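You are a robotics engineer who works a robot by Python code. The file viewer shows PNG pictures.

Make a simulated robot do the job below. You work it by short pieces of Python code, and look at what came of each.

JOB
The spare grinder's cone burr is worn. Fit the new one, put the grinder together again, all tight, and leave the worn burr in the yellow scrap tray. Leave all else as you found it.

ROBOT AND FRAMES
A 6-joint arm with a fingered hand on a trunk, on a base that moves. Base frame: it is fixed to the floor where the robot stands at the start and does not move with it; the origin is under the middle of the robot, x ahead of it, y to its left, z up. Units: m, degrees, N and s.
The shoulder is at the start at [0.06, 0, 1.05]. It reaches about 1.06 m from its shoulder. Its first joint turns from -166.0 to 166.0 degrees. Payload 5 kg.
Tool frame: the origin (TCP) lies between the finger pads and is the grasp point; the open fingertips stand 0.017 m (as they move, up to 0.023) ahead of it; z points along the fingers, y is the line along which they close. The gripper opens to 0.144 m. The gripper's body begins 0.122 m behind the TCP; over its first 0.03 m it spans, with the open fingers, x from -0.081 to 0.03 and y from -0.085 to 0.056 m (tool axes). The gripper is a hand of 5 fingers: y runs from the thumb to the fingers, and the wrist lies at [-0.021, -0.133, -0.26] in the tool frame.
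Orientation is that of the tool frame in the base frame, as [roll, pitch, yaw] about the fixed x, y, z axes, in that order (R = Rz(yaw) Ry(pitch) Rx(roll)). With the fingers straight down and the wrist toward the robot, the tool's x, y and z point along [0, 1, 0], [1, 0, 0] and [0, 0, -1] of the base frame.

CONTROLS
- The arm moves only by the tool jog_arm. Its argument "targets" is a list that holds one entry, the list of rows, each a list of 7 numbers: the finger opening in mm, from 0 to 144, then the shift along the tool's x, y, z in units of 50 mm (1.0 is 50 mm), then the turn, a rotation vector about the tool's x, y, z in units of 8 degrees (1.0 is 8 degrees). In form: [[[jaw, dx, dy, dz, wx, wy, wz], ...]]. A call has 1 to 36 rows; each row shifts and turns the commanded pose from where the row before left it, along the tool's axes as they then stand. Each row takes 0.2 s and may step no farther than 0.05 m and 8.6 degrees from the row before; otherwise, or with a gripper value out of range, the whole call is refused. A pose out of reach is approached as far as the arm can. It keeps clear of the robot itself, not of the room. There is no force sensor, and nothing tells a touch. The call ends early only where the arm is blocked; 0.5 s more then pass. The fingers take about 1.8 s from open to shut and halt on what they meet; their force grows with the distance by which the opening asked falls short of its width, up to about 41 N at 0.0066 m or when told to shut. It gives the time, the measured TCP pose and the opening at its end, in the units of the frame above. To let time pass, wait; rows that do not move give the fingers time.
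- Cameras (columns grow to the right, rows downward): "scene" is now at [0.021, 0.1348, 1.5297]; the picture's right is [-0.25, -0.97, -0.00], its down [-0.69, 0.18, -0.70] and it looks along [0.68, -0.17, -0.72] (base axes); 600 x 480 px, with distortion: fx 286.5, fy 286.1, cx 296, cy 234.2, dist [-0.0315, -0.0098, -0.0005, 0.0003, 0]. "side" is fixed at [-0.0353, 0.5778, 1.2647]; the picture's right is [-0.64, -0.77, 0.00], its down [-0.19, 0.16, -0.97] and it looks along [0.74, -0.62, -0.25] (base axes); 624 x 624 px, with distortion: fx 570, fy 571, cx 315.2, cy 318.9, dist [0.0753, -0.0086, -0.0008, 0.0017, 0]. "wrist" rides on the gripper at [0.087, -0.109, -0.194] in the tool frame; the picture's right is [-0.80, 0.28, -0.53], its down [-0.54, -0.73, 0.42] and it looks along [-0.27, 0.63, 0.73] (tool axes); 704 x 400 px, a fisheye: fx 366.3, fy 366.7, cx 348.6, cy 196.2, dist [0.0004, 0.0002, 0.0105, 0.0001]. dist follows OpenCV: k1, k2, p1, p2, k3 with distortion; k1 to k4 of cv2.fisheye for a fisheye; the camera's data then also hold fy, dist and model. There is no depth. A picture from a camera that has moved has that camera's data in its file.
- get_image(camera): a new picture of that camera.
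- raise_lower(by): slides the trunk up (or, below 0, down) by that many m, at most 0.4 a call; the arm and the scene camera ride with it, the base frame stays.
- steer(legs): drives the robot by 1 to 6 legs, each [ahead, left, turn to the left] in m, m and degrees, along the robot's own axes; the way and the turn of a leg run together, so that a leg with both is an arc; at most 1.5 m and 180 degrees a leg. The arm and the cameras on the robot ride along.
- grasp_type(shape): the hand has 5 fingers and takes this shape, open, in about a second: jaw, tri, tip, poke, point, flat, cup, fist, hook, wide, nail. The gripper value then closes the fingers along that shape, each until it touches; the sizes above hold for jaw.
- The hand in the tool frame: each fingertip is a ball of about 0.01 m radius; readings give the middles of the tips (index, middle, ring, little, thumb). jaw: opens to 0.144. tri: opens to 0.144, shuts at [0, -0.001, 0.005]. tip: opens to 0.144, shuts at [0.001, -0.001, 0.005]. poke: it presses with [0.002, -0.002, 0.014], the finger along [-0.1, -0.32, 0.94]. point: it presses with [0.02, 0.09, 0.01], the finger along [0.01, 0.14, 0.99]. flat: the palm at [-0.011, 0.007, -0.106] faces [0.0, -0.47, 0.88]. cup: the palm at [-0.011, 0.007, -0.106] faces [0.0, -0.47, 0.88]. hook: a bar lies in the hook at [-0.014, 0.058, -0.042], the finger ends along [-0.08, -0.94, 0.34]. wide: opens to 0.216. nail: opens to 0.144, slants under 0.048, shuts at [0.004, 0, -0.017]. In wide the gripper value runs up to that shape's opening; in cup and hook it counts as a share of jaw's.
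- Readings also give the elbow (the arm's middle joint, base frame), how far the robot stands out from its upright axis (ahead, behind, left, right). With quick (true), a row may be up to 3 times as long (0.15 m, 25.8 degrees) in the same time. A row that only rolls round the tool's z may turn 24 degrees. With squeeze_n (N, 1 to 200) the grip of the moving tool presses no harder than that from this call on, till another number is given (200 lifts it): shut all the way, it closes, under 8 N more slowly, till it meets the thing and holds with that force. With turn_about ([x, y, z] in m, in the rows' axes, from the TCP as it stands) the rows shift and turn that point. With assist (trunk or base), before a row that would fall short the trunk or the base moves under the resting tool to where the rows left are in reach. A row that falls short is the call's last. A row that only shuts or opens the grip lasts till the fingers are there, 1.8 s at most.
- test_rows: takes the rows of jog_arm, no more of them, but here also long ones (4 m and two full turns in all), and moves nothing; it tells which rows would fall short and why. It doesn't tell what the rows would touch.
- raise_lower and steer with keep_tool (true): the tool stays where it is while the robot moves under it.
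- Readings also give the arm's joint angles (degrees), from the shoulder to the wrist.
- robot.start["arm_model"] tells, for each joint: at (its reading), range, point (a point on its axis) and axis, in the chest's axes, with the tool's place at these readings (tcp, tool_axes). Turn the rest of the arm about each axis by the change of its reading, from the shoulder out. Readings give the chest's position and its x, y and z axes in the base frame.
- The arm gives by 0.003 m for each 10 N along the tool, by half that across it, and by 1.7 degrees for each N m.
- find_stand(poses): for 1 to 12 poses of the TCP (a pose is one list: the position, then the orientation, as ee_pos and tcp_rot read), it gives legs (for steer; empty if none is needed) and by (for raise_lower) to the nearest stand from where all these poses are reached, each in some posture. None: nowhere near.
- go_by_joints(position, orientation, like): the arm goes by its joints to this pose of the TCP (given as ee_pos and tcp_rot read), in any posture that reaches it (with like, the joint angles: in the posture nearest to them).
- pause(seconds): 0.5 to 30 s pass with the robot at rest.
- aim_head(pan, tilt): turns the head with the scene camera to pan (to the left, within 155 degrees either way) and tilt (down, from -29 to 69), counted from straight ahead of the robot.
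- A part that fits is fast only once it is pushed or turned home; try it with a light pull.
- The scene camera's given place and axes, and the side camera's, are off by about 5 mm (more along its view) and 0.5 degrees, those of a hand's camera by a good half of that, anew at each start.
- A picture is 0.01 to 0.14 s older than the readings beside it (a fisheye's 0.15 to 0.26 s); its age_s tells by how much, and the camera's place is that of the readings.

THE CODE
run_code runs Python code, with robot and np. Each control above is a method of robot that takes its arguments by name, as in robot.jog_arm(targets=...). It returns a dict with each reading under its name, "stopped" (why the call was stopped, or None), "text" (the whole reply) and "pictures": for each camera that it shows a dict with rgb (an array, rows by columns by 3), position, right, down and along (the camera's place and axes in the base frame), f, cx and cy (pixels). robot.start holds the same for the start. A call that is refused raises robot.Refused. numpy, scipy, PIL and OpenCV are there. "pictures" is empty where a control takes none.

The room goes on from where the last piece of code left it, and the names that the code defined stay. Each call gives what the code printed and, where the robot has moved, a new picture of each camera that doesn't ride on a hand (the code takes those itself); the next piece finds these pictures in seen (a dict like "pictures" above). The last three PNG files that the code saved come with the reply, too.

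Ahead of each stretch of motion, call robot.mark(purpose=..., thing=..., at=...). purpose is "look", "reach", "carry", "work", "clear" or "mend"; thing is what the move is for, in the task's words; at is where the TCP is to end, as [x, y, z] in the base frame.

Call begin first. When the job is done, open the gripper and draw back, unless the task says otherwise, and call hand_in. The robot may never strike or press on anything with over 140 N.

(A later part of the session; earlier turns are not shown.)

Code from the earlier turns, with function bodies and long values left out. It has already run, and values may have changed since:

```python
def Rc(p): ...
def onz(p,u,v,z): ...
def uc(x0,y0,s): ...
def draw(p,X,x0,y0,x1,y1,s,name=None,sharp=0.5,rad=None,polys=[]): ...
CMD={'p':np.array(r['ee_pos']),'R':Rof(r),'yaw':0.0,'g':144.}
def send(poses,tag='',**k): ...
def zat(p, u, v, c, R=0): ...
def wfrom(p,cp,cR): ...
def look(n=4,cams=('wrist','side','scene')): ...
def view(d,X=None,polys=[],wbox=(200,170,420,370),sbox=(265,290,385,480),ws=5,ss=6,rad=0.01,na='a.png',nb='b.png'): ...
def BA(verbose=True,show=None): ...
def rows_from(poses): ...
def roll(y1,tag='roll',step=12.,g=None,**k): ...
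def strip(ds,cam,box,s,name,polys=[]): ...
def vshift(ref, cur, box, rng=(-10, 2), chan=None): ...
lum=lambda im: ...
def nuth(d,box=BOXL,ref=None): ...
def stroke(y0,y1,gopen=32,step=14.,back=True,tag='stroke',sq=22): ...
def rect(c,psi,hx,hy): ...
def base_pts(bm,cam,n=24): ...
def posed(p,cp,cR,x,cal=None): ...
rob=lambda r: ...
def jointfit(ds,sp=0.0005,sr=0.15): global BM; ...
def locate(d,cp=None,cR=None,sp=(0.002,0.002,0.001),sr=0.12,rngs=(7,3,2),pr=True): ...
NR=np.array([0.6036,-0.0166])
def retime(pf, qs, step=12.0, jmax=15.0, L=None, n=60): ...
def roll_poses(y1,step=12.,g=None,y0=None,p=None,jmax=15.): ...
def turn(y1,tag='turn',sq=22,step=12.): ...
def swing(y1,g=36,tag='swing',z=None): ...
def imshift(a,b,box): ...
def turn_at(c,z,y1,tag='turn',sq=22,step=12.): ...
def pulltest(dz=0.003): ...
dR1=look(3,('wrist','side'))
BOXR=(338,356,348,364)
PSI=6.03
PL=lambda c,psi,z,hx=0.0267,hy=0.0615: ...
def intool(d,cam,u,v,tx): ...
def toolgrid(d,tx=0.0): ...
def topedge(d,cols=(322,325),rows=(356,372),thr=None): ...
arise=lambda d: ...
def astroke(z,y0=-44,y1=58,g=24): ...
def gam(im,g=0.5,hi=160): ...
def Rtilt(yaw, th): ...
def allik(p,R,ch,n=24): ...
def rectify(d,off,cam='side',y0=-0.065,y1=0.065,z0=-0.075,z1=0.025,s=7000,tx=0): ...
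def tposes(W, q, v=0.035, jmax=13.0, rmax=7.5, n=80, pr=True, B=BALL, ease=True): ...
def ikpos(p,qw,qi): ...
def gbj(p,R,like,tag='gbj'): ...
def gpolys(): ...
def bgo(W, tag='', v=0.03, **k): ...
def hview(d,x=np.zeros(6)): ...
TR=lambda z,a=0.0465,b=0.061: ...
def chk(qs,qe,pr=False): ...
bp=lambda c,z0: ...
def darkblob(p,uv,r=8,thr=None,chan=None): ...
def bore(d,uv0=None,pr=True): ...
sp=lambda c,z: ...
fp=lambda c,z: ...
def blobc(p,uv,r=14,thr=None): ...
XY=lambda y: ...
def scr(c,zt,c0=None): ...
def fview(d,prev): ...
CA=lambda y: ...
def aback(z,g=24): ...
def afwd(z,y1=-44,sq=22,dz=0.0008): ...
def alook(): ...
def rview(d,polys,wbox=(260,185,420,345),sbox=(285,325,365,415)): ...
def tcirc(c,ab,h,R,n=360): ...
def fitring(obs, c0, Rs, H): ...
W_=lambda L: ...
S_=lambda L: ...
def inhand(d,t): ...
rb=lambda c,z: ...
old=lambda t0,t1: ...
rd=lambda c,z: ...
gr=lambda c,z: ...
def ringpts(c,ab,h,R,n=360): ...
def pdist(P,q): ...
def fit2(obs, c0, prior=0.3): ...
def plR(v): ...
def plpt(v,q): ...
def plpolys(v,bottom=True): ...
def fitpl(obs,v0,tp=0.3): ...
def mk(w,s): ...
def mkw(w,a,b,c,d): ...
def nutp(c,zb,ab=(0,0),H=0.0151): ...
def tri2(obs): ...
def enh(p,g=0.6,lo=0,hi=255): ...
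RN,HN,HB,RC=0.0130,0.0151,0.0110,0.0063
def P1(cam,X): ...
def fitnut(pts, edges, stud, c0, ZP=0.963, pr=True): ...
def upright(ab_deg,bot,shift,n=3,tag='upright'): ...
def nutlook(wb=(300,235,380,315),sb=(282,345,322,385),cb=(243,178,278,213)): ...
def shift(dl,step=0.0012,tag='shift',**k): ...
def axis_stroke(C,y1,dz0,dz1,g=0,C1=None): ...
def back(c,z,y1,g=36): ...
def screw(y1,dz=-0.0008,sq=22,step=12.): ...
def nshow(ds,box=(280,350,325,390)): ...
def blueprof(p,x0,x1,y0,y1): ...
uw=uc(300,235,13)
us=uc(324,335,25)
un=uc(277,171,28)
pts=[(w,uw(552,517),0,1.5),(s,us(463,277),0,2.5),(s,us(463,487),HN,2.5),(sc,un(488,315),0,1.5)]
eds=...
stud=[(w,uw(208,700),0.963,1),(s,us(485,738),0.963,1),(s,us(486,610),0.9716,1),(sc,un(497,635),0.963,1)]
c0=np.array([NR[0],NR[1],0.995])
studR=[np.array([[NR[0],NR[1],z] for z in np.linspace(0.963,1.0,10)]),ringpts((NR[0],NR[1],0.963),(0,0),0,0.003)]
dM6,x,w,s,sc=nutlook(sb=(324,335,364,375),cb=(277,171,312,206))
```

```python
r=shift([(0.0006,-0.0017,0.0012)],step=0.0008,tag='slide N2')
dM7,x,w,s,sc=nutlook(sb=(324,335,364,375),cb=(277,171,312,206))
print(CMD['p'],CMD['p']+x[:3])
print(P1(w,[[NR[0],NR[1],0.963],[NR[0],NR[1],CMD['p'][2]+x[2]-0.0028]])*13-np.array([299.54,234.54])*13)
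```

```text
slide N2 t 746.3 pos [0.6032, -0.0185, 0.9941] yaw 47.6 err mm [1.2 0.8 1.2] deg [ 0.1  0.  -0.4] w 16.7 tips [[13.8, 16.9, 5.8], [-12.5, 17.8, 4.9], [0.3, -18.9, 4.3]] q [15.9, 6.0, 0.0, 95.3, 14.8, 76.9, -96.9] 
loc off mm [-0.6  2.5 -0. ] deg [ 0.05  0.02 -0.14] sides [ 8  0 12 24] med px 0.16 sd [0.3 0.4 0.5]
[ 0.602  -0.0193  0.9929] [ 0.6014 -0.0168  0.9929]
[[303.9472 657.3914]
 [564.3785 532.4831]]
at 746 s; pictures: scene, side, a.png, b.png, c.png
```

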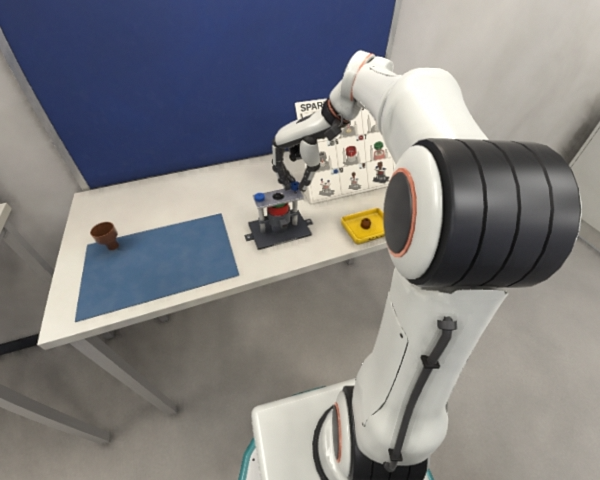

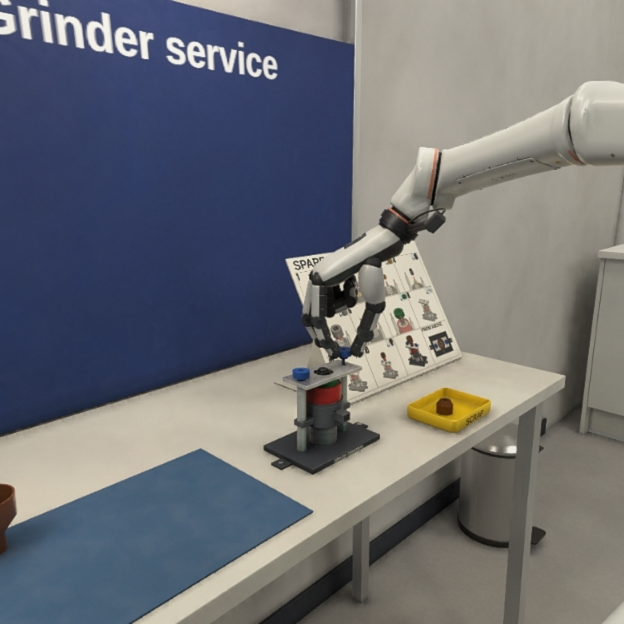

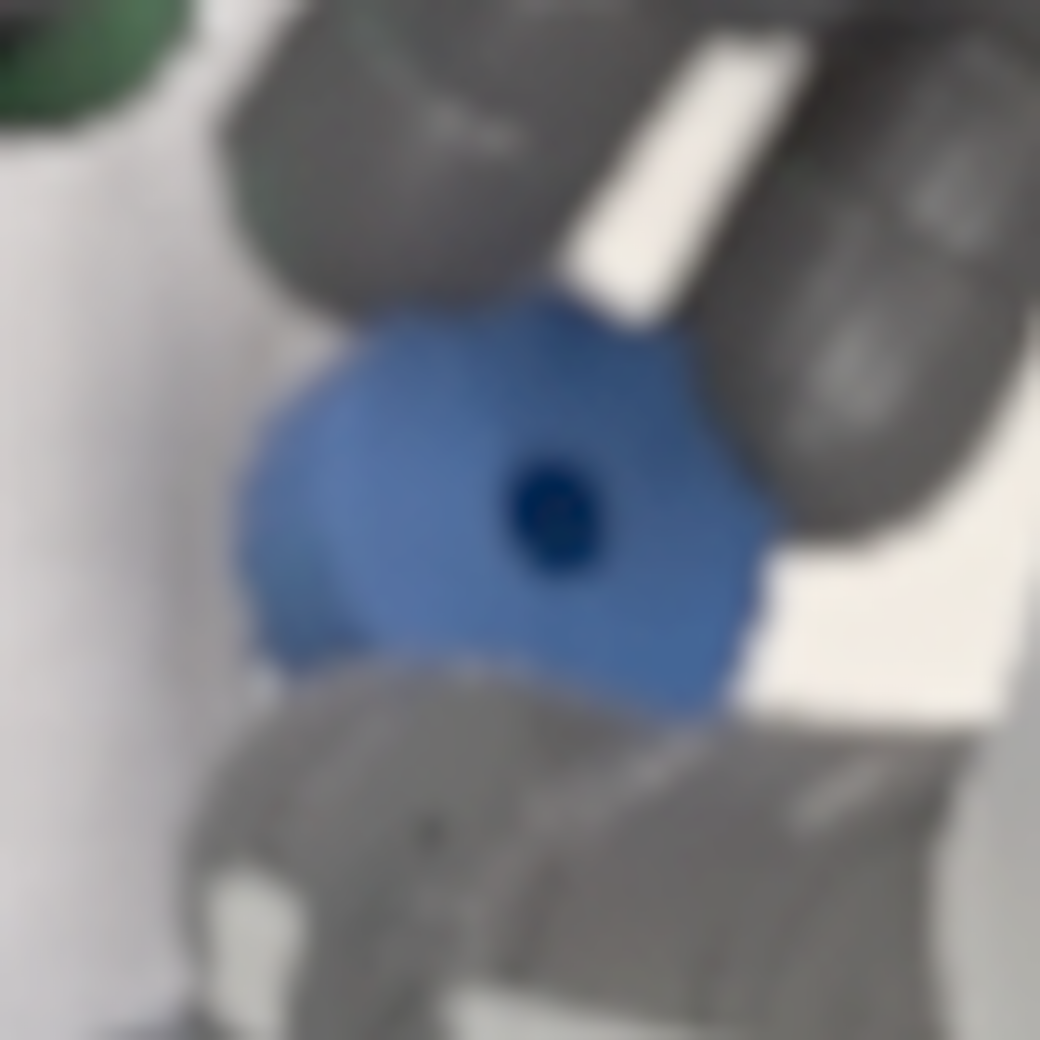

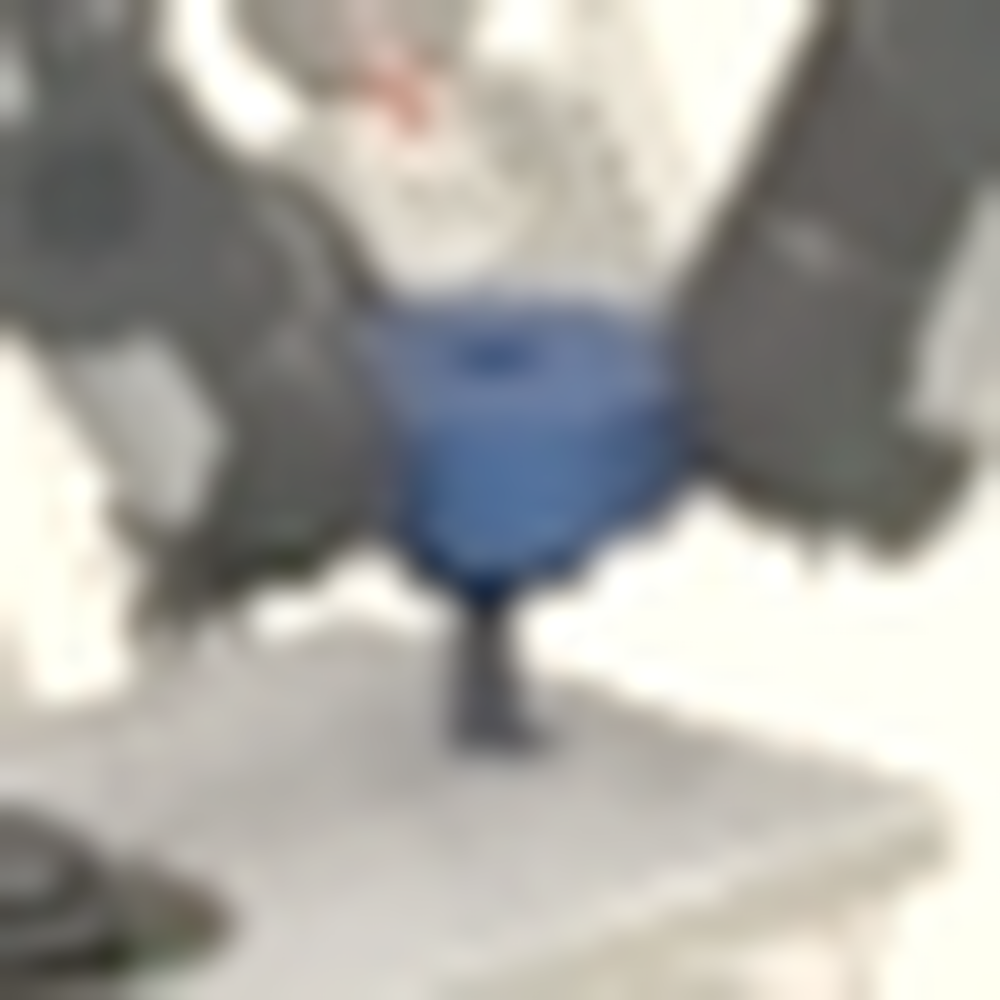

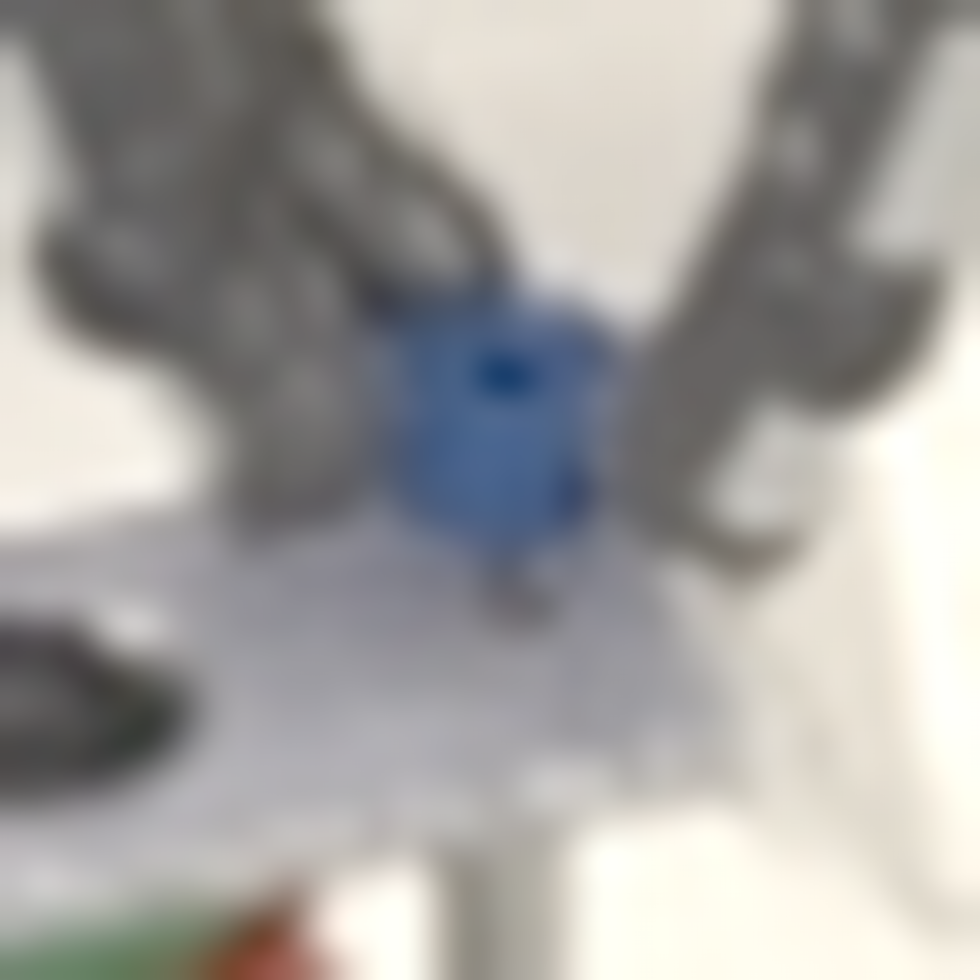

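```python
r=shift([(-0.0012,0.0026,0),(0,0,-0.004)],step=0.0012,tag='enter N2')
dM8,x,w,s,sc=nutlook(sb=(324,335,364,375),cb=(277,171,312,206))
print(CMD['p'],CMD['p']+x[:3])
print(P1(w,[[NR[0],NR[1],0.963],[NR[0],NR[1],CMD['p'][2]+x[2]-0.0035]])*13-np.array([299.54,234.54])*13)
```

```text
enter N2 t 747.9 pos [0.6026, -0.0177, 0.9905] yaw 47.6 err mm [ 1.8 -1.   1.6] deg [-0.1 -0.  -0.4] w 15.7 tips [[13.8, 16.9, 5.8], [-12.2, 17.7, 5.1], [-0.8, -18.8, 3.9]] q [15.7, 5.8, 0.0, 96.0, 15.1, 76.2, -96.8] 
loc off mm [0.6 0.2 0.4] deg [ 0.03  0.01 -0.17] sides [10  0 12 24] med px 0.16 sd [0.3 0.3 0.5]
[ 0.6008 -0.0167  0.9889] [ 0.6014 -0.0165  0.9893]
[[338.4434 647.2514]
 [560.0086 541.4909]]
at 748 s; pictures: scene, side, a.png, b.png, c.png
```

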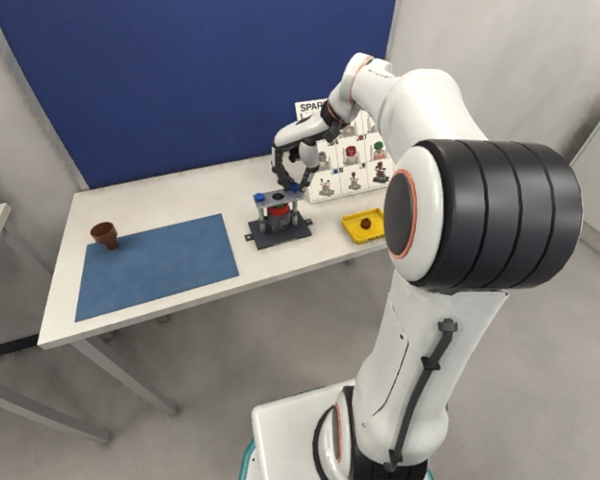

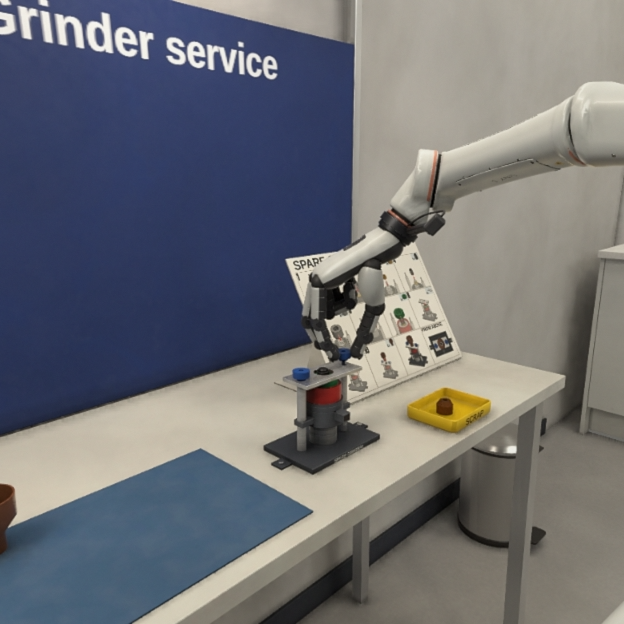

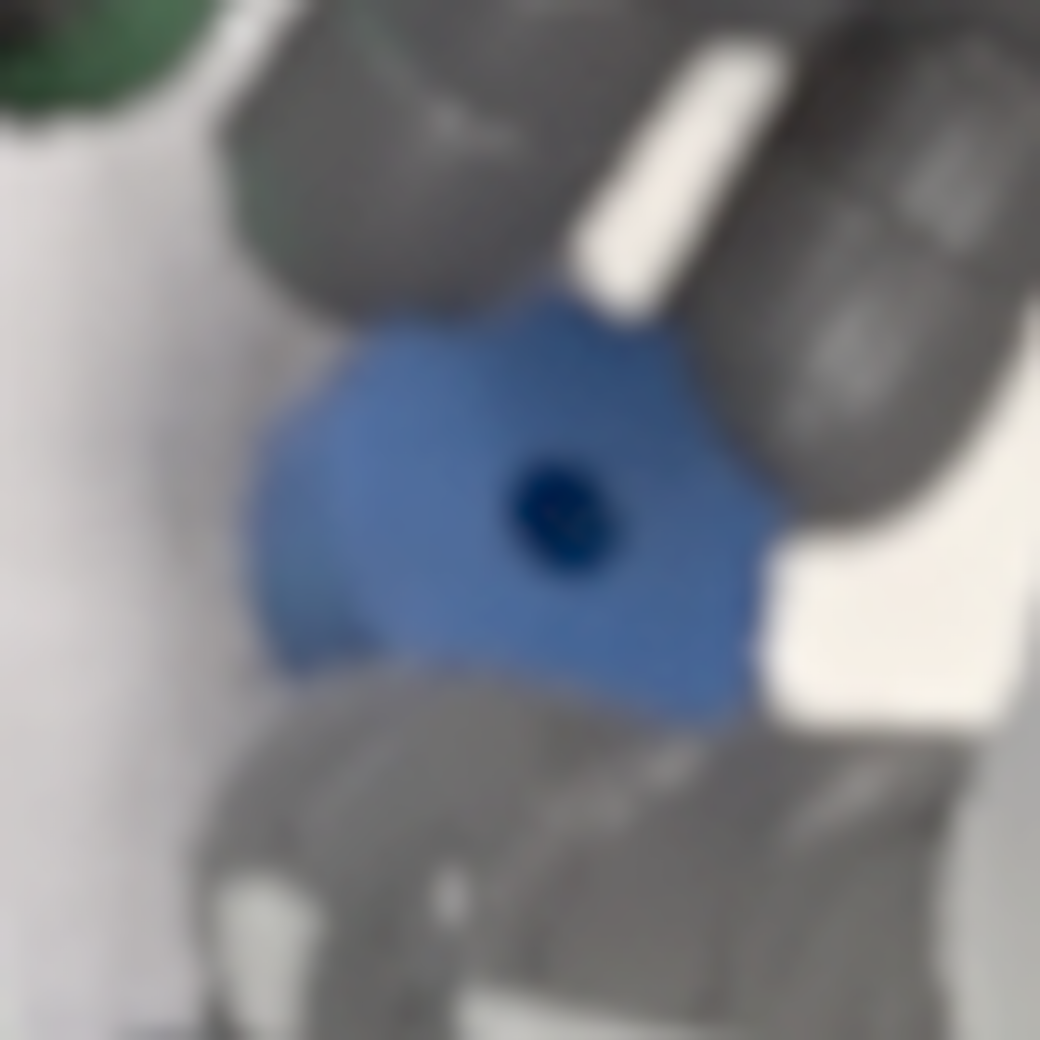

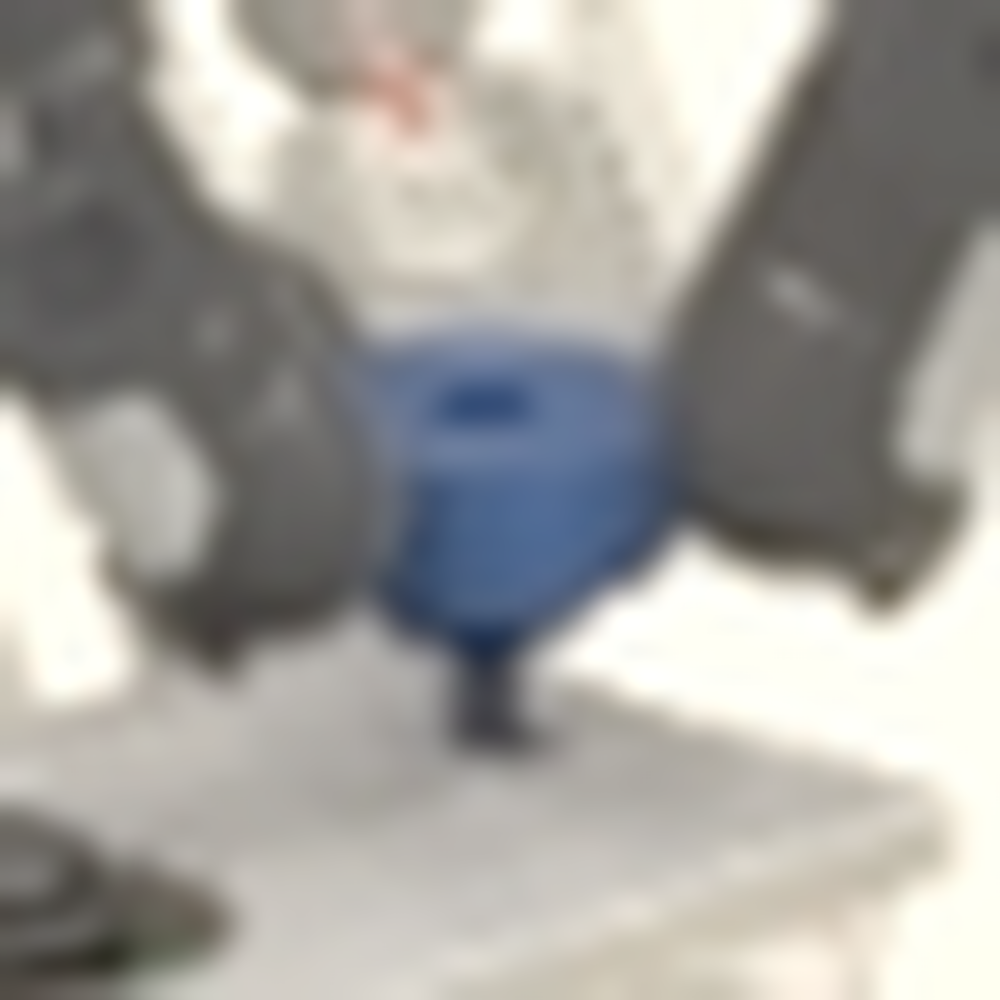

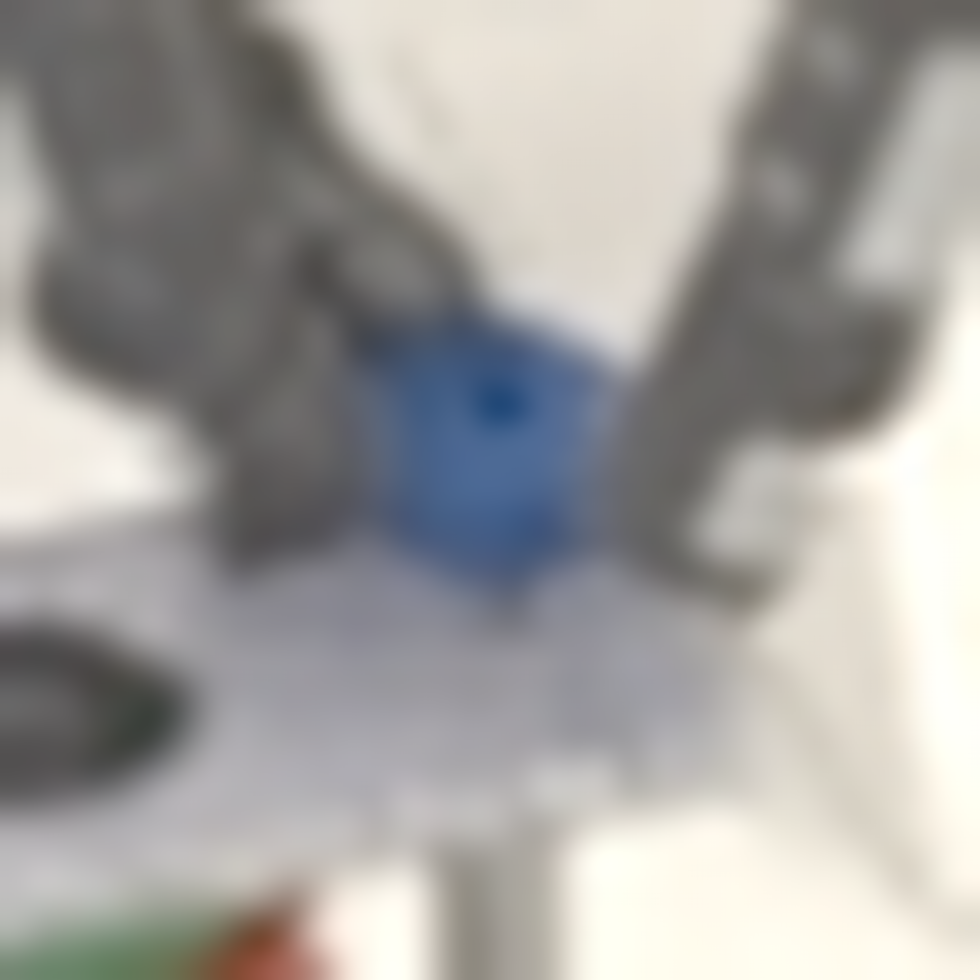

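```python
r=shift([(0.0002,0.0002,-0.0047)],step=0.0016,tag='lower N2')
dM9,x,w,s,sc=nutlook(sb=(324,335,364,375),cb=(277,171,312,206))
print(CMD['p'],CMD['p']+x[:3]); print(nuth(dM9,BOXR,dR1['side']))
w0=posed(dM9['wrist'],CMD['p'],CMD['R'],np.zeros(6))
for z in (0.981,0.982): print(onz(w0,*uw(565,518),z))
```

```text
lower N2 t 748.9 pos [0.6042, -0.0183, 0.9862] yaw 47.6 err mm [ 3.2 -1.8  2. ] deg [-0.2  0.1 -0.4] w 17.0 tips [[13.7, 15.7, 4.5], [-13.3, 17.9, 5.3], [-1.2, -20.3, 4.6]] q [15.6, 6.0, 0.0, 96.5, 15.5, 75.4, -97.0] 
loc off mm [ 1.  -0.4 -0.4] deg [ 0.01  0.   -0.16] sides [ 8  0 12 24] med px 0.17 sd [0.3 0.3 0.5]
[ 0.601  -0.0165  0.9842] [ 0.602  -0.0169  0.9838]
rise mm: 9.54 (0.71), 2.46 (0.81)
[ 0.6038 -0.0156  0.981 ]
[ 0.6031 -0.0157  0.982 ]
at 749 s; pictures: scene, side, a.png, b.png, c.png
```

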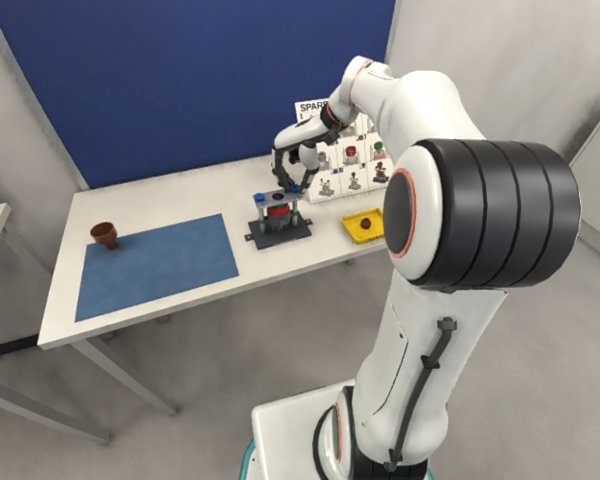

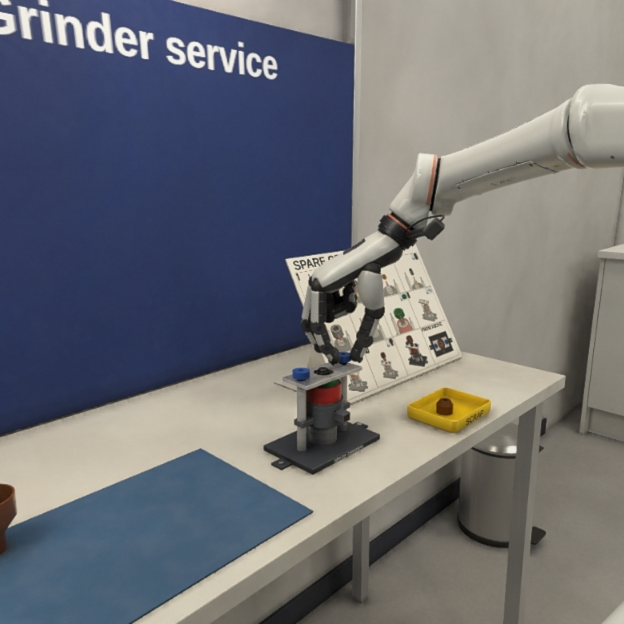

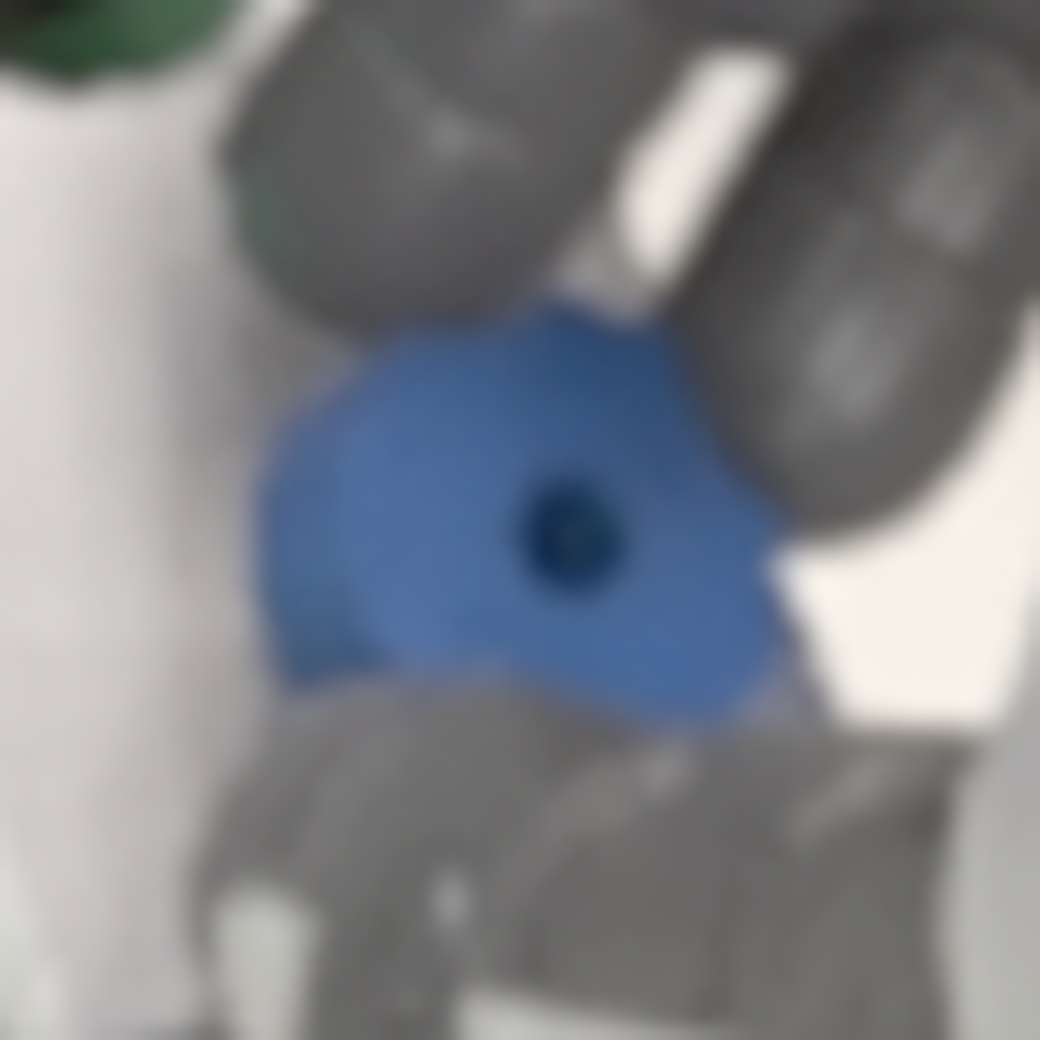

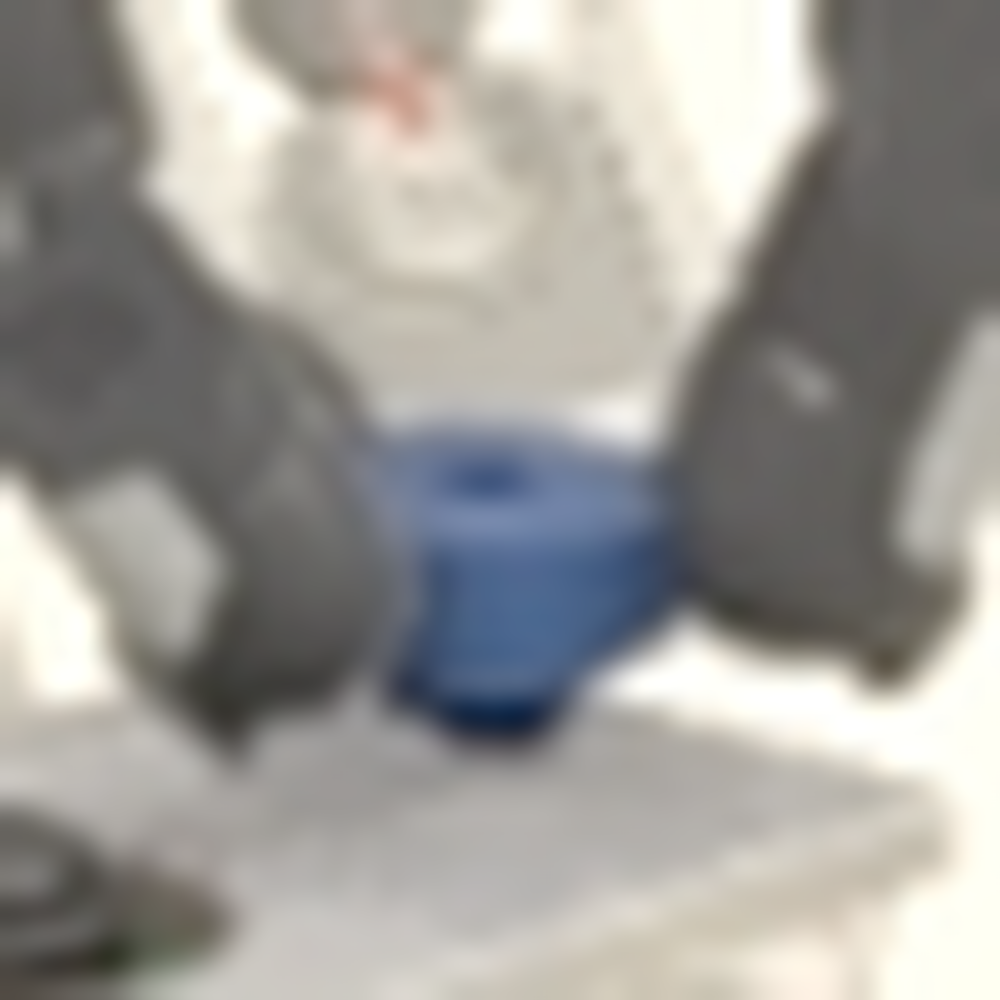

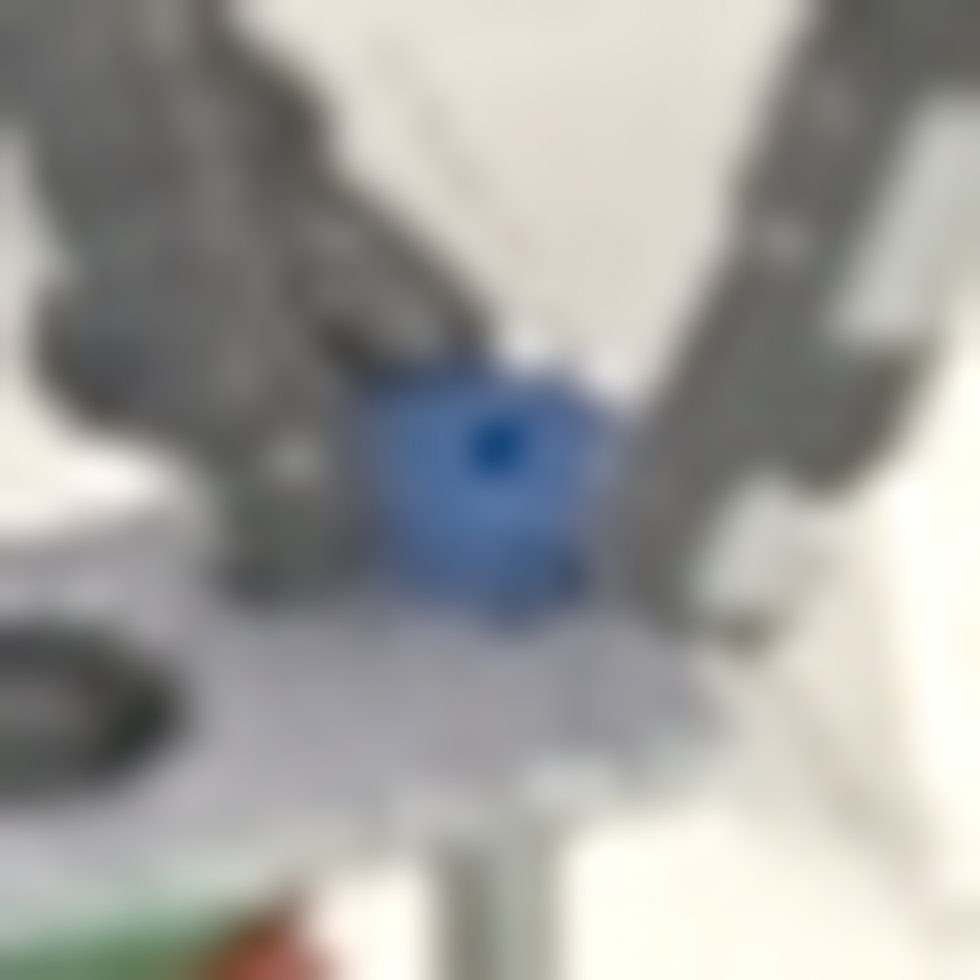

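```python
CR=np.array([0.6041,-0.0156])
robot.mark(purpose="work",thing="right blue nut",at=[CR[0],CR[1],0.9805])
ps,ys=axis_stroke(np.array([0.6033,-0.0165]),-125,0,-0.001,C1=np.array([0.6038,-0.0158]))
r=send(ps,'start N2',squeeze_n=20); CMD['yaw']=-125.
dM10=d=look(n=8,cams=('wrist','side')); print(nuth(d,BOXR,dR1['side']))
def nshowR(ds,box=(322,335,367,375)):
    strip(ds[1:],'wrist',(290,225,390,325),4,'a.png')
    strip(ds,'side',box,int(1300/len(ds)/(box[2]-box[0])),'b.png')
nshowR([dR1,dM9,dM10])
```

```text
start N2 t 753.1 pos [0.6073, -0.0161, 0.9854] yaw -125.2 err mm [ 1.2 -0.6  2.2] deg [-0.1 -0.  -0.2] w 16.2 tips [[12.5, 16.4, 6.0], [-11.6, 18.4, 5.2], [1.8, -18.5, 4.5]] q [-9.8, 28.1, 0.0, 67.1, -83.6, 143.3, 74.7] 
rise mm: 2.01 (0.92), 1.95 (0.96)
at 753 s; pictures: scene, side, a.png, b.png
```

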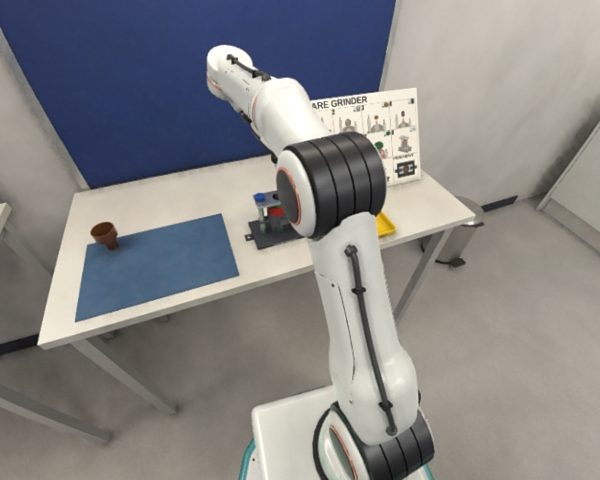

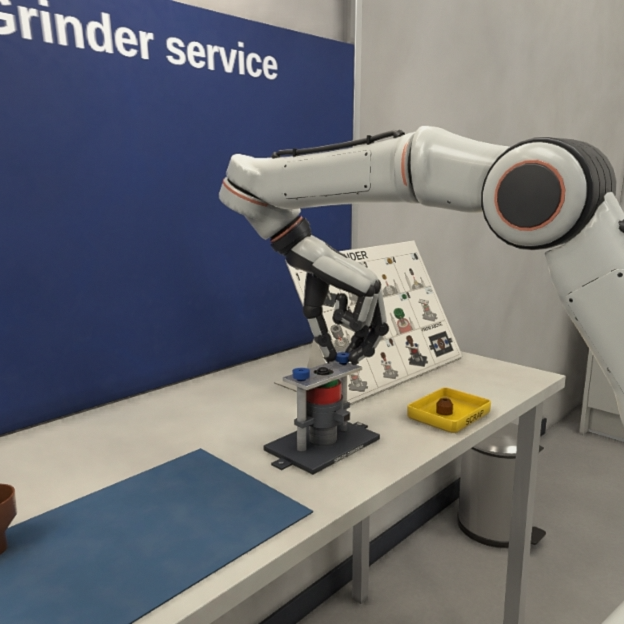

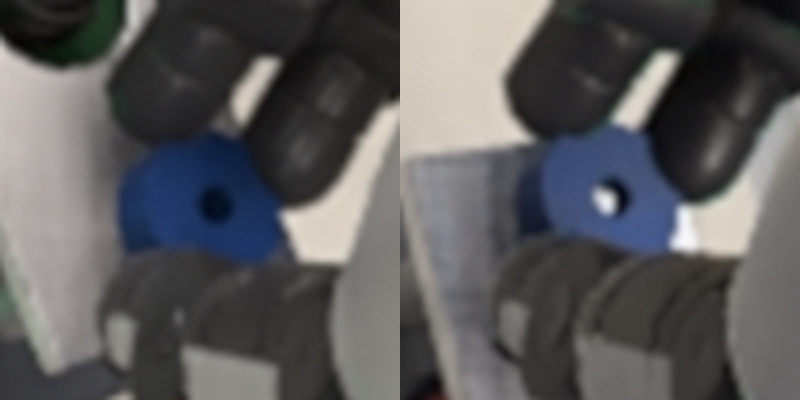

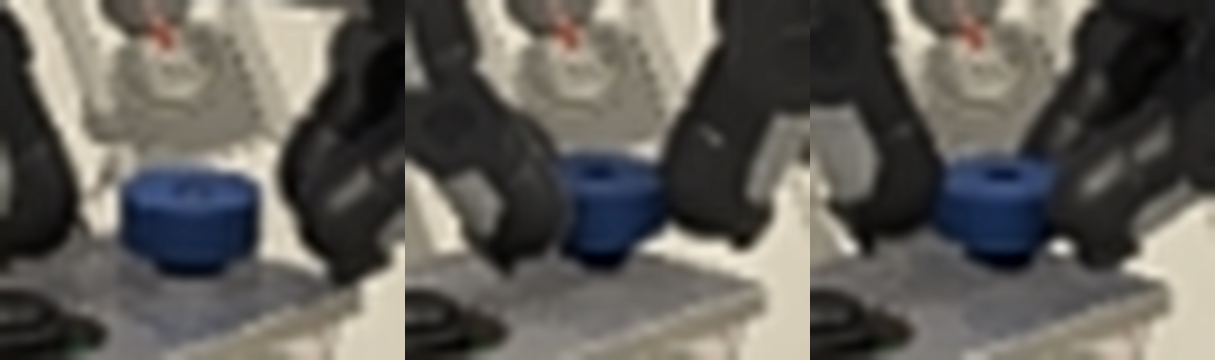

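```python
ds=[]
for z in (0.9829,0.9823,0.9817):
    r=back(CR,z,105)
    r=screw(-125,dz=-0.0005)
    d=look(n=8,cams=('wrist','side')); ds.append(d); print(nuth(d,BOXR,dR1['side']))
dM11,dM12,dM13=ds
nshowR([dR1]+ds)
```

```text
swing t 759.4 pos [0.6048, -0.0155, 0.9838] yaw 105.1 err mm [0.7 0.1 0.9] deg [ 0.2 -0.1  0.1] w 37.8 tips [[12.5, 28.4, 5.2], [-11.9, 28.6, 5.5], [0.3, -29.0, 3.9]] q [13.3, 28.3, 0.0, 66.9, -12.6, 128.0, -162.1] 
screw t 765.8 pos [0.6042, -0.017, 0.9826] yaw -124.9 err mm [ 0.1 -1.4  0.2] deg [-0.5 -0.2  0.1] w 16.5 tips [[12.4, 15.7, 6.3], [-13.5, 14.9, 4.5], [1.1, -21.3, 3.3]] q [-9.9, 27.4, 0.0, 68.4, -82.9, 142.1, 76.1] 
rise mm: 1.59 (0.94), 1.62 (0.94)
swing t 772.2 pos [0.6067, -0.0151, 0.9817] yaw 104.7 err mm [ 2.6  0.5 -0.6] deg [ 0.2 -0.1 -0.3] w 36.2 tips [[13.0, 28.7, 6.6], [-11.0, 28.2, 6.6], [-0.2, -29.0, 4.5]] q [13.3, 28.1, 0.0, 67.3, -12.1, 127.2, -161.4] 
screw t 778.5 pos [0.606, -0.0175, 0.9814] yaw -125.2 err mm [ 1.9 -1.9 -0.4] deg [-0.5 -0.2 -0.2] w 14.3 tips [[13.5, 15.2, 5.6], [-12.4, 14.7, 6.2], [2.3, -21.0, 3.7]] q [-9.9, 27.6, 0.0, 68.3, -82.9, 142.1, 76.3] 
rise mm: 0.87 (0.97), 1.08 (0.97)
swing t 784.8 pos [0.6061, -0.0167, 0.9825] yaw 105.0 err mm [ 2.  -1.1  0.8] deg [ 0.1 -0.4  0. ] w 36.8 tips [[12.4, 27.6, 5.8], [-12.1, 28.1, 4.7], [0.3, -29.1, 4.3]] q [13.2, 28.1, 0.0, 67.2, -12.3, 127.3, -161.7] 
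screw t 791.1 pos [0.6044, -0.0167, 0.982] yaw -125.0 err mm [ 0.3 -1.1  0.8] deg [-0.4  0.  -0. ] w 14.6 tips [[13.2, 14.6, 5.5], [-12.2, 13.7, 4.8], [0.6, -21.1, 4.1]] q [-9.9, 27.5, 0.0, 68.5, -82.6, 141.8, 76.3] 
rise mm: 0.51 (0.98), 0.69 (0.96)
at 791 s; pictures: scene, side, a.png, b.png
```

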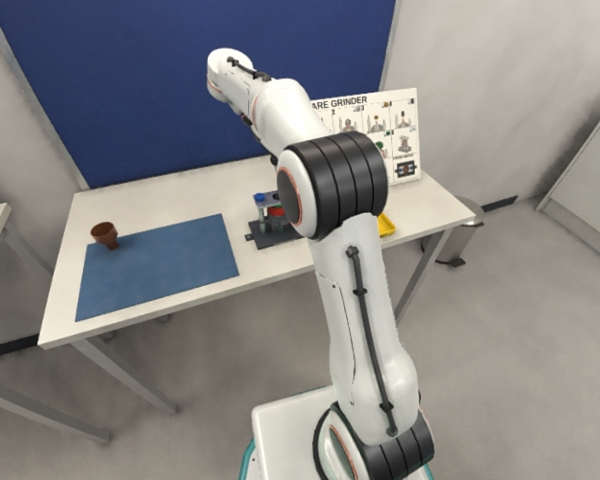

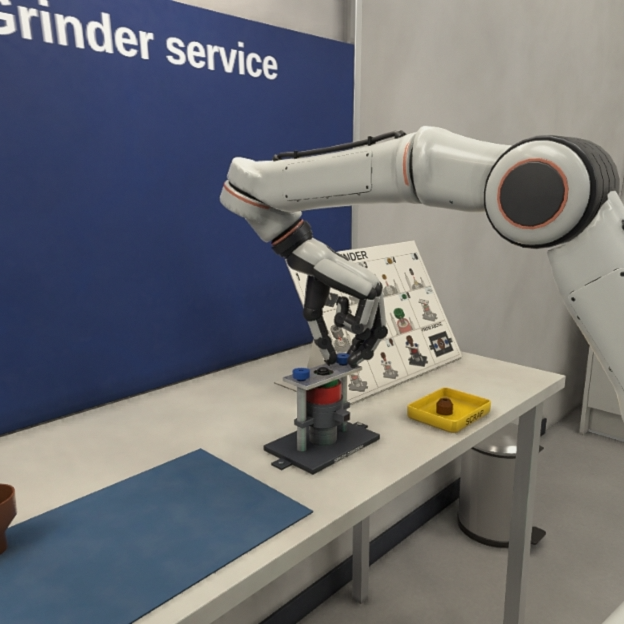

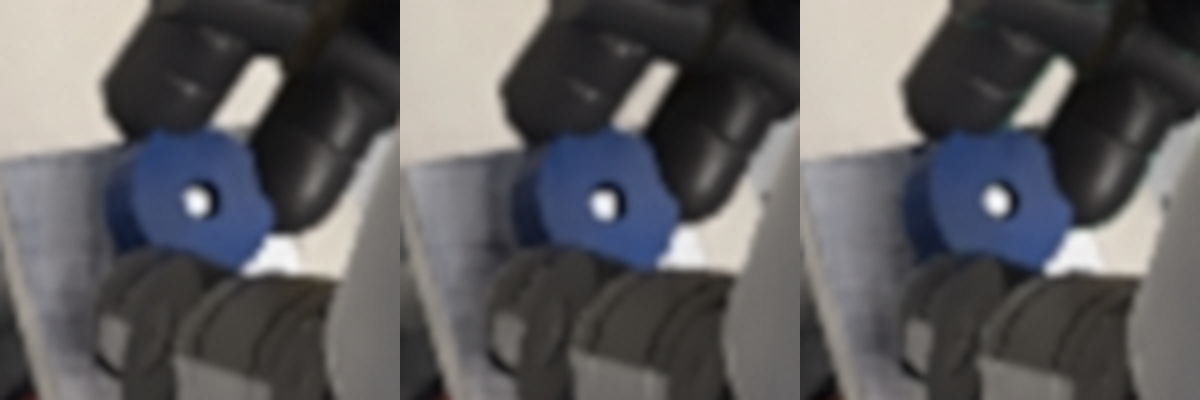

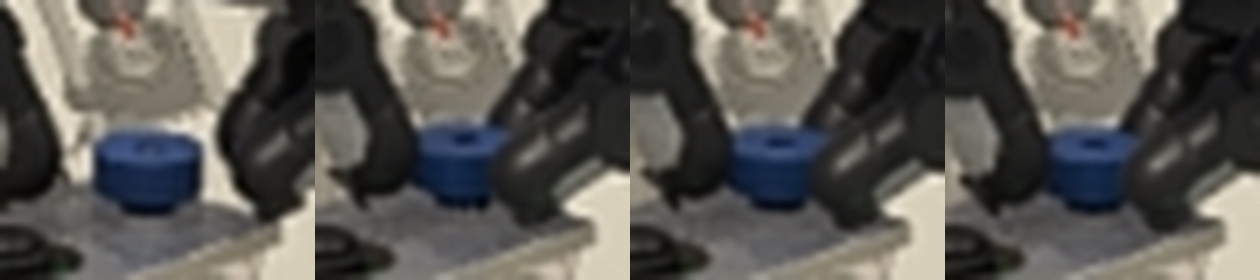

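```python
r=back(CR,0.9812,105)
r=screw(-125,dz=-0.0003,sq=36,step=11.)
dM14=d=look(n=10,cams=('wrist','side')); print(nuth(d,BOXR,dR1['side']))
nshowR([dR1,dM13,dM14])
```

```text
swing t 797.2 pos [0.6066, -0.0157, 0.9817] yaw 105.2 err mm [ 2.5 -0.1  0.5] deg [ 0.2 -0.1  0.2] w 34.6 tips [[12.3, 27.7, 5.6], [-12.2, 27.6, 6.1], [-1.2, -30.4, 5.6]] q [13.2, 28.4, 0.0, 66.9, -12.6, 127.8, -162.1] 
screw t 803.9 pos [0.6039, -0.017, 0.9809] yaw -125.1 err mm [-0.2 -1.4  0. ] deg [-0.1 -0.2 -0.1] w 11.2 tips [[16.0, 14.6, 5.0], [-13.0, 12.6, 4.8], [0.9, -18.1, 3.2]] q [-9.9, 27.3, 0.0, 68.7, -82.0, 141.4, 76.8] 
rise mm: 0.24 (0.93), 0.15 (0.89)
at 804 s; pictures: scene, side, a.png, b.png
```

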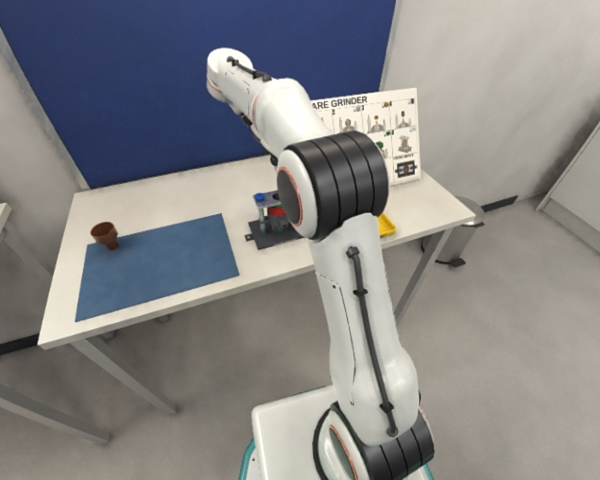

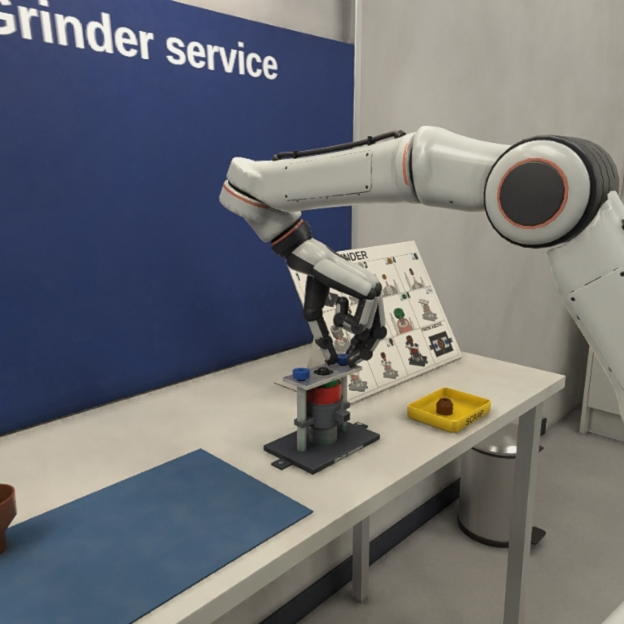

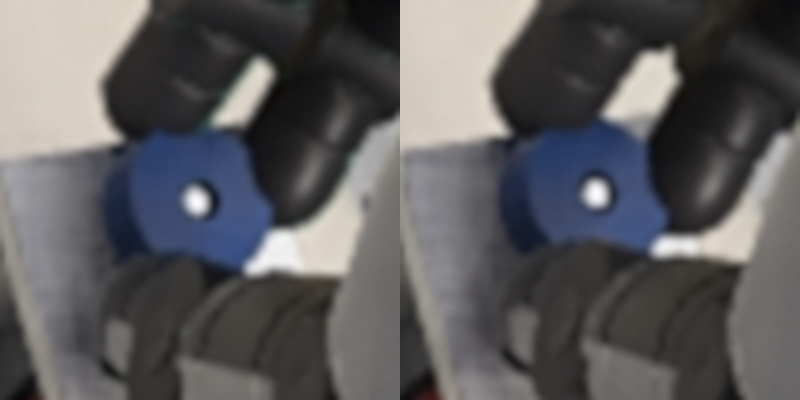

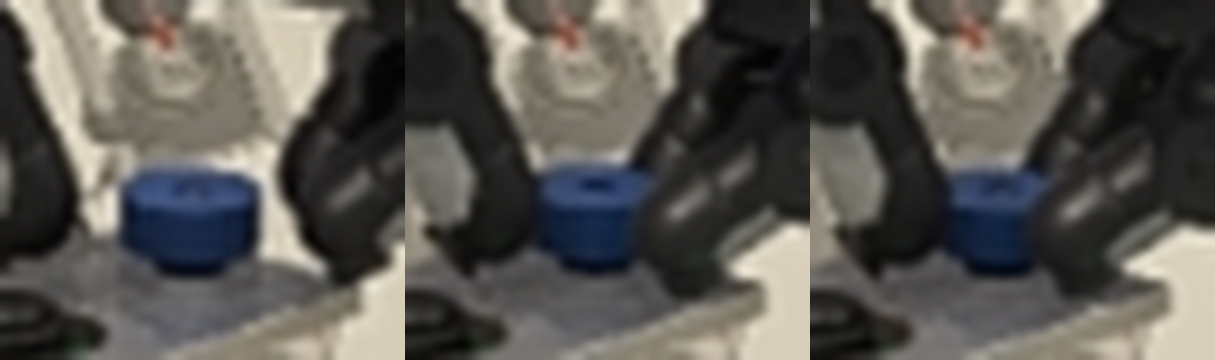

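```python
r=back(CR,0.9812,25)
r=screw(-125,dz=0,sq=40,step=10.)
dM15=d=look(n=12,cams=('wrist','side')); print(nuth(d,BOXR,dR1['side']))
nshowR([dR1,dM14,dM15])
```

```text
swing t 808.8 pos [0.6048, -0.0157, 0.983] yaw 25.0 err mm [ 0.7 -0.1  1.8] deg [ 0.  -0.1 -0. ] w 35.7 tips [[12.4, 28.2, 5.3], [-12.0, 27.6, 5.4], [0.0, -29.6, 5.3]] q [12.2, -0.9, 0.0, 105.0, 14.0, 56.8, -66.5] 
screw t 813.7 pos [0.6106, -0.0188, 0.9825] yaw -124.8 err mm [ 6.5 -3.2  1.3] deg [-0.7 -0.5  0.2] w 12.2 tips [[12.0, 10.1, 4.9], [-13.1, 18.1, 5.5], [-7.6, -18.8, 1.9]] q [-9.9, 27.5, 0.0, 68.2, -82.5, 141.0, 76.7] 
rise mm: -0.18 (0.88), 0.00 (0.93)
at 814 s; pictures: scene, side, a.png, b.png
```

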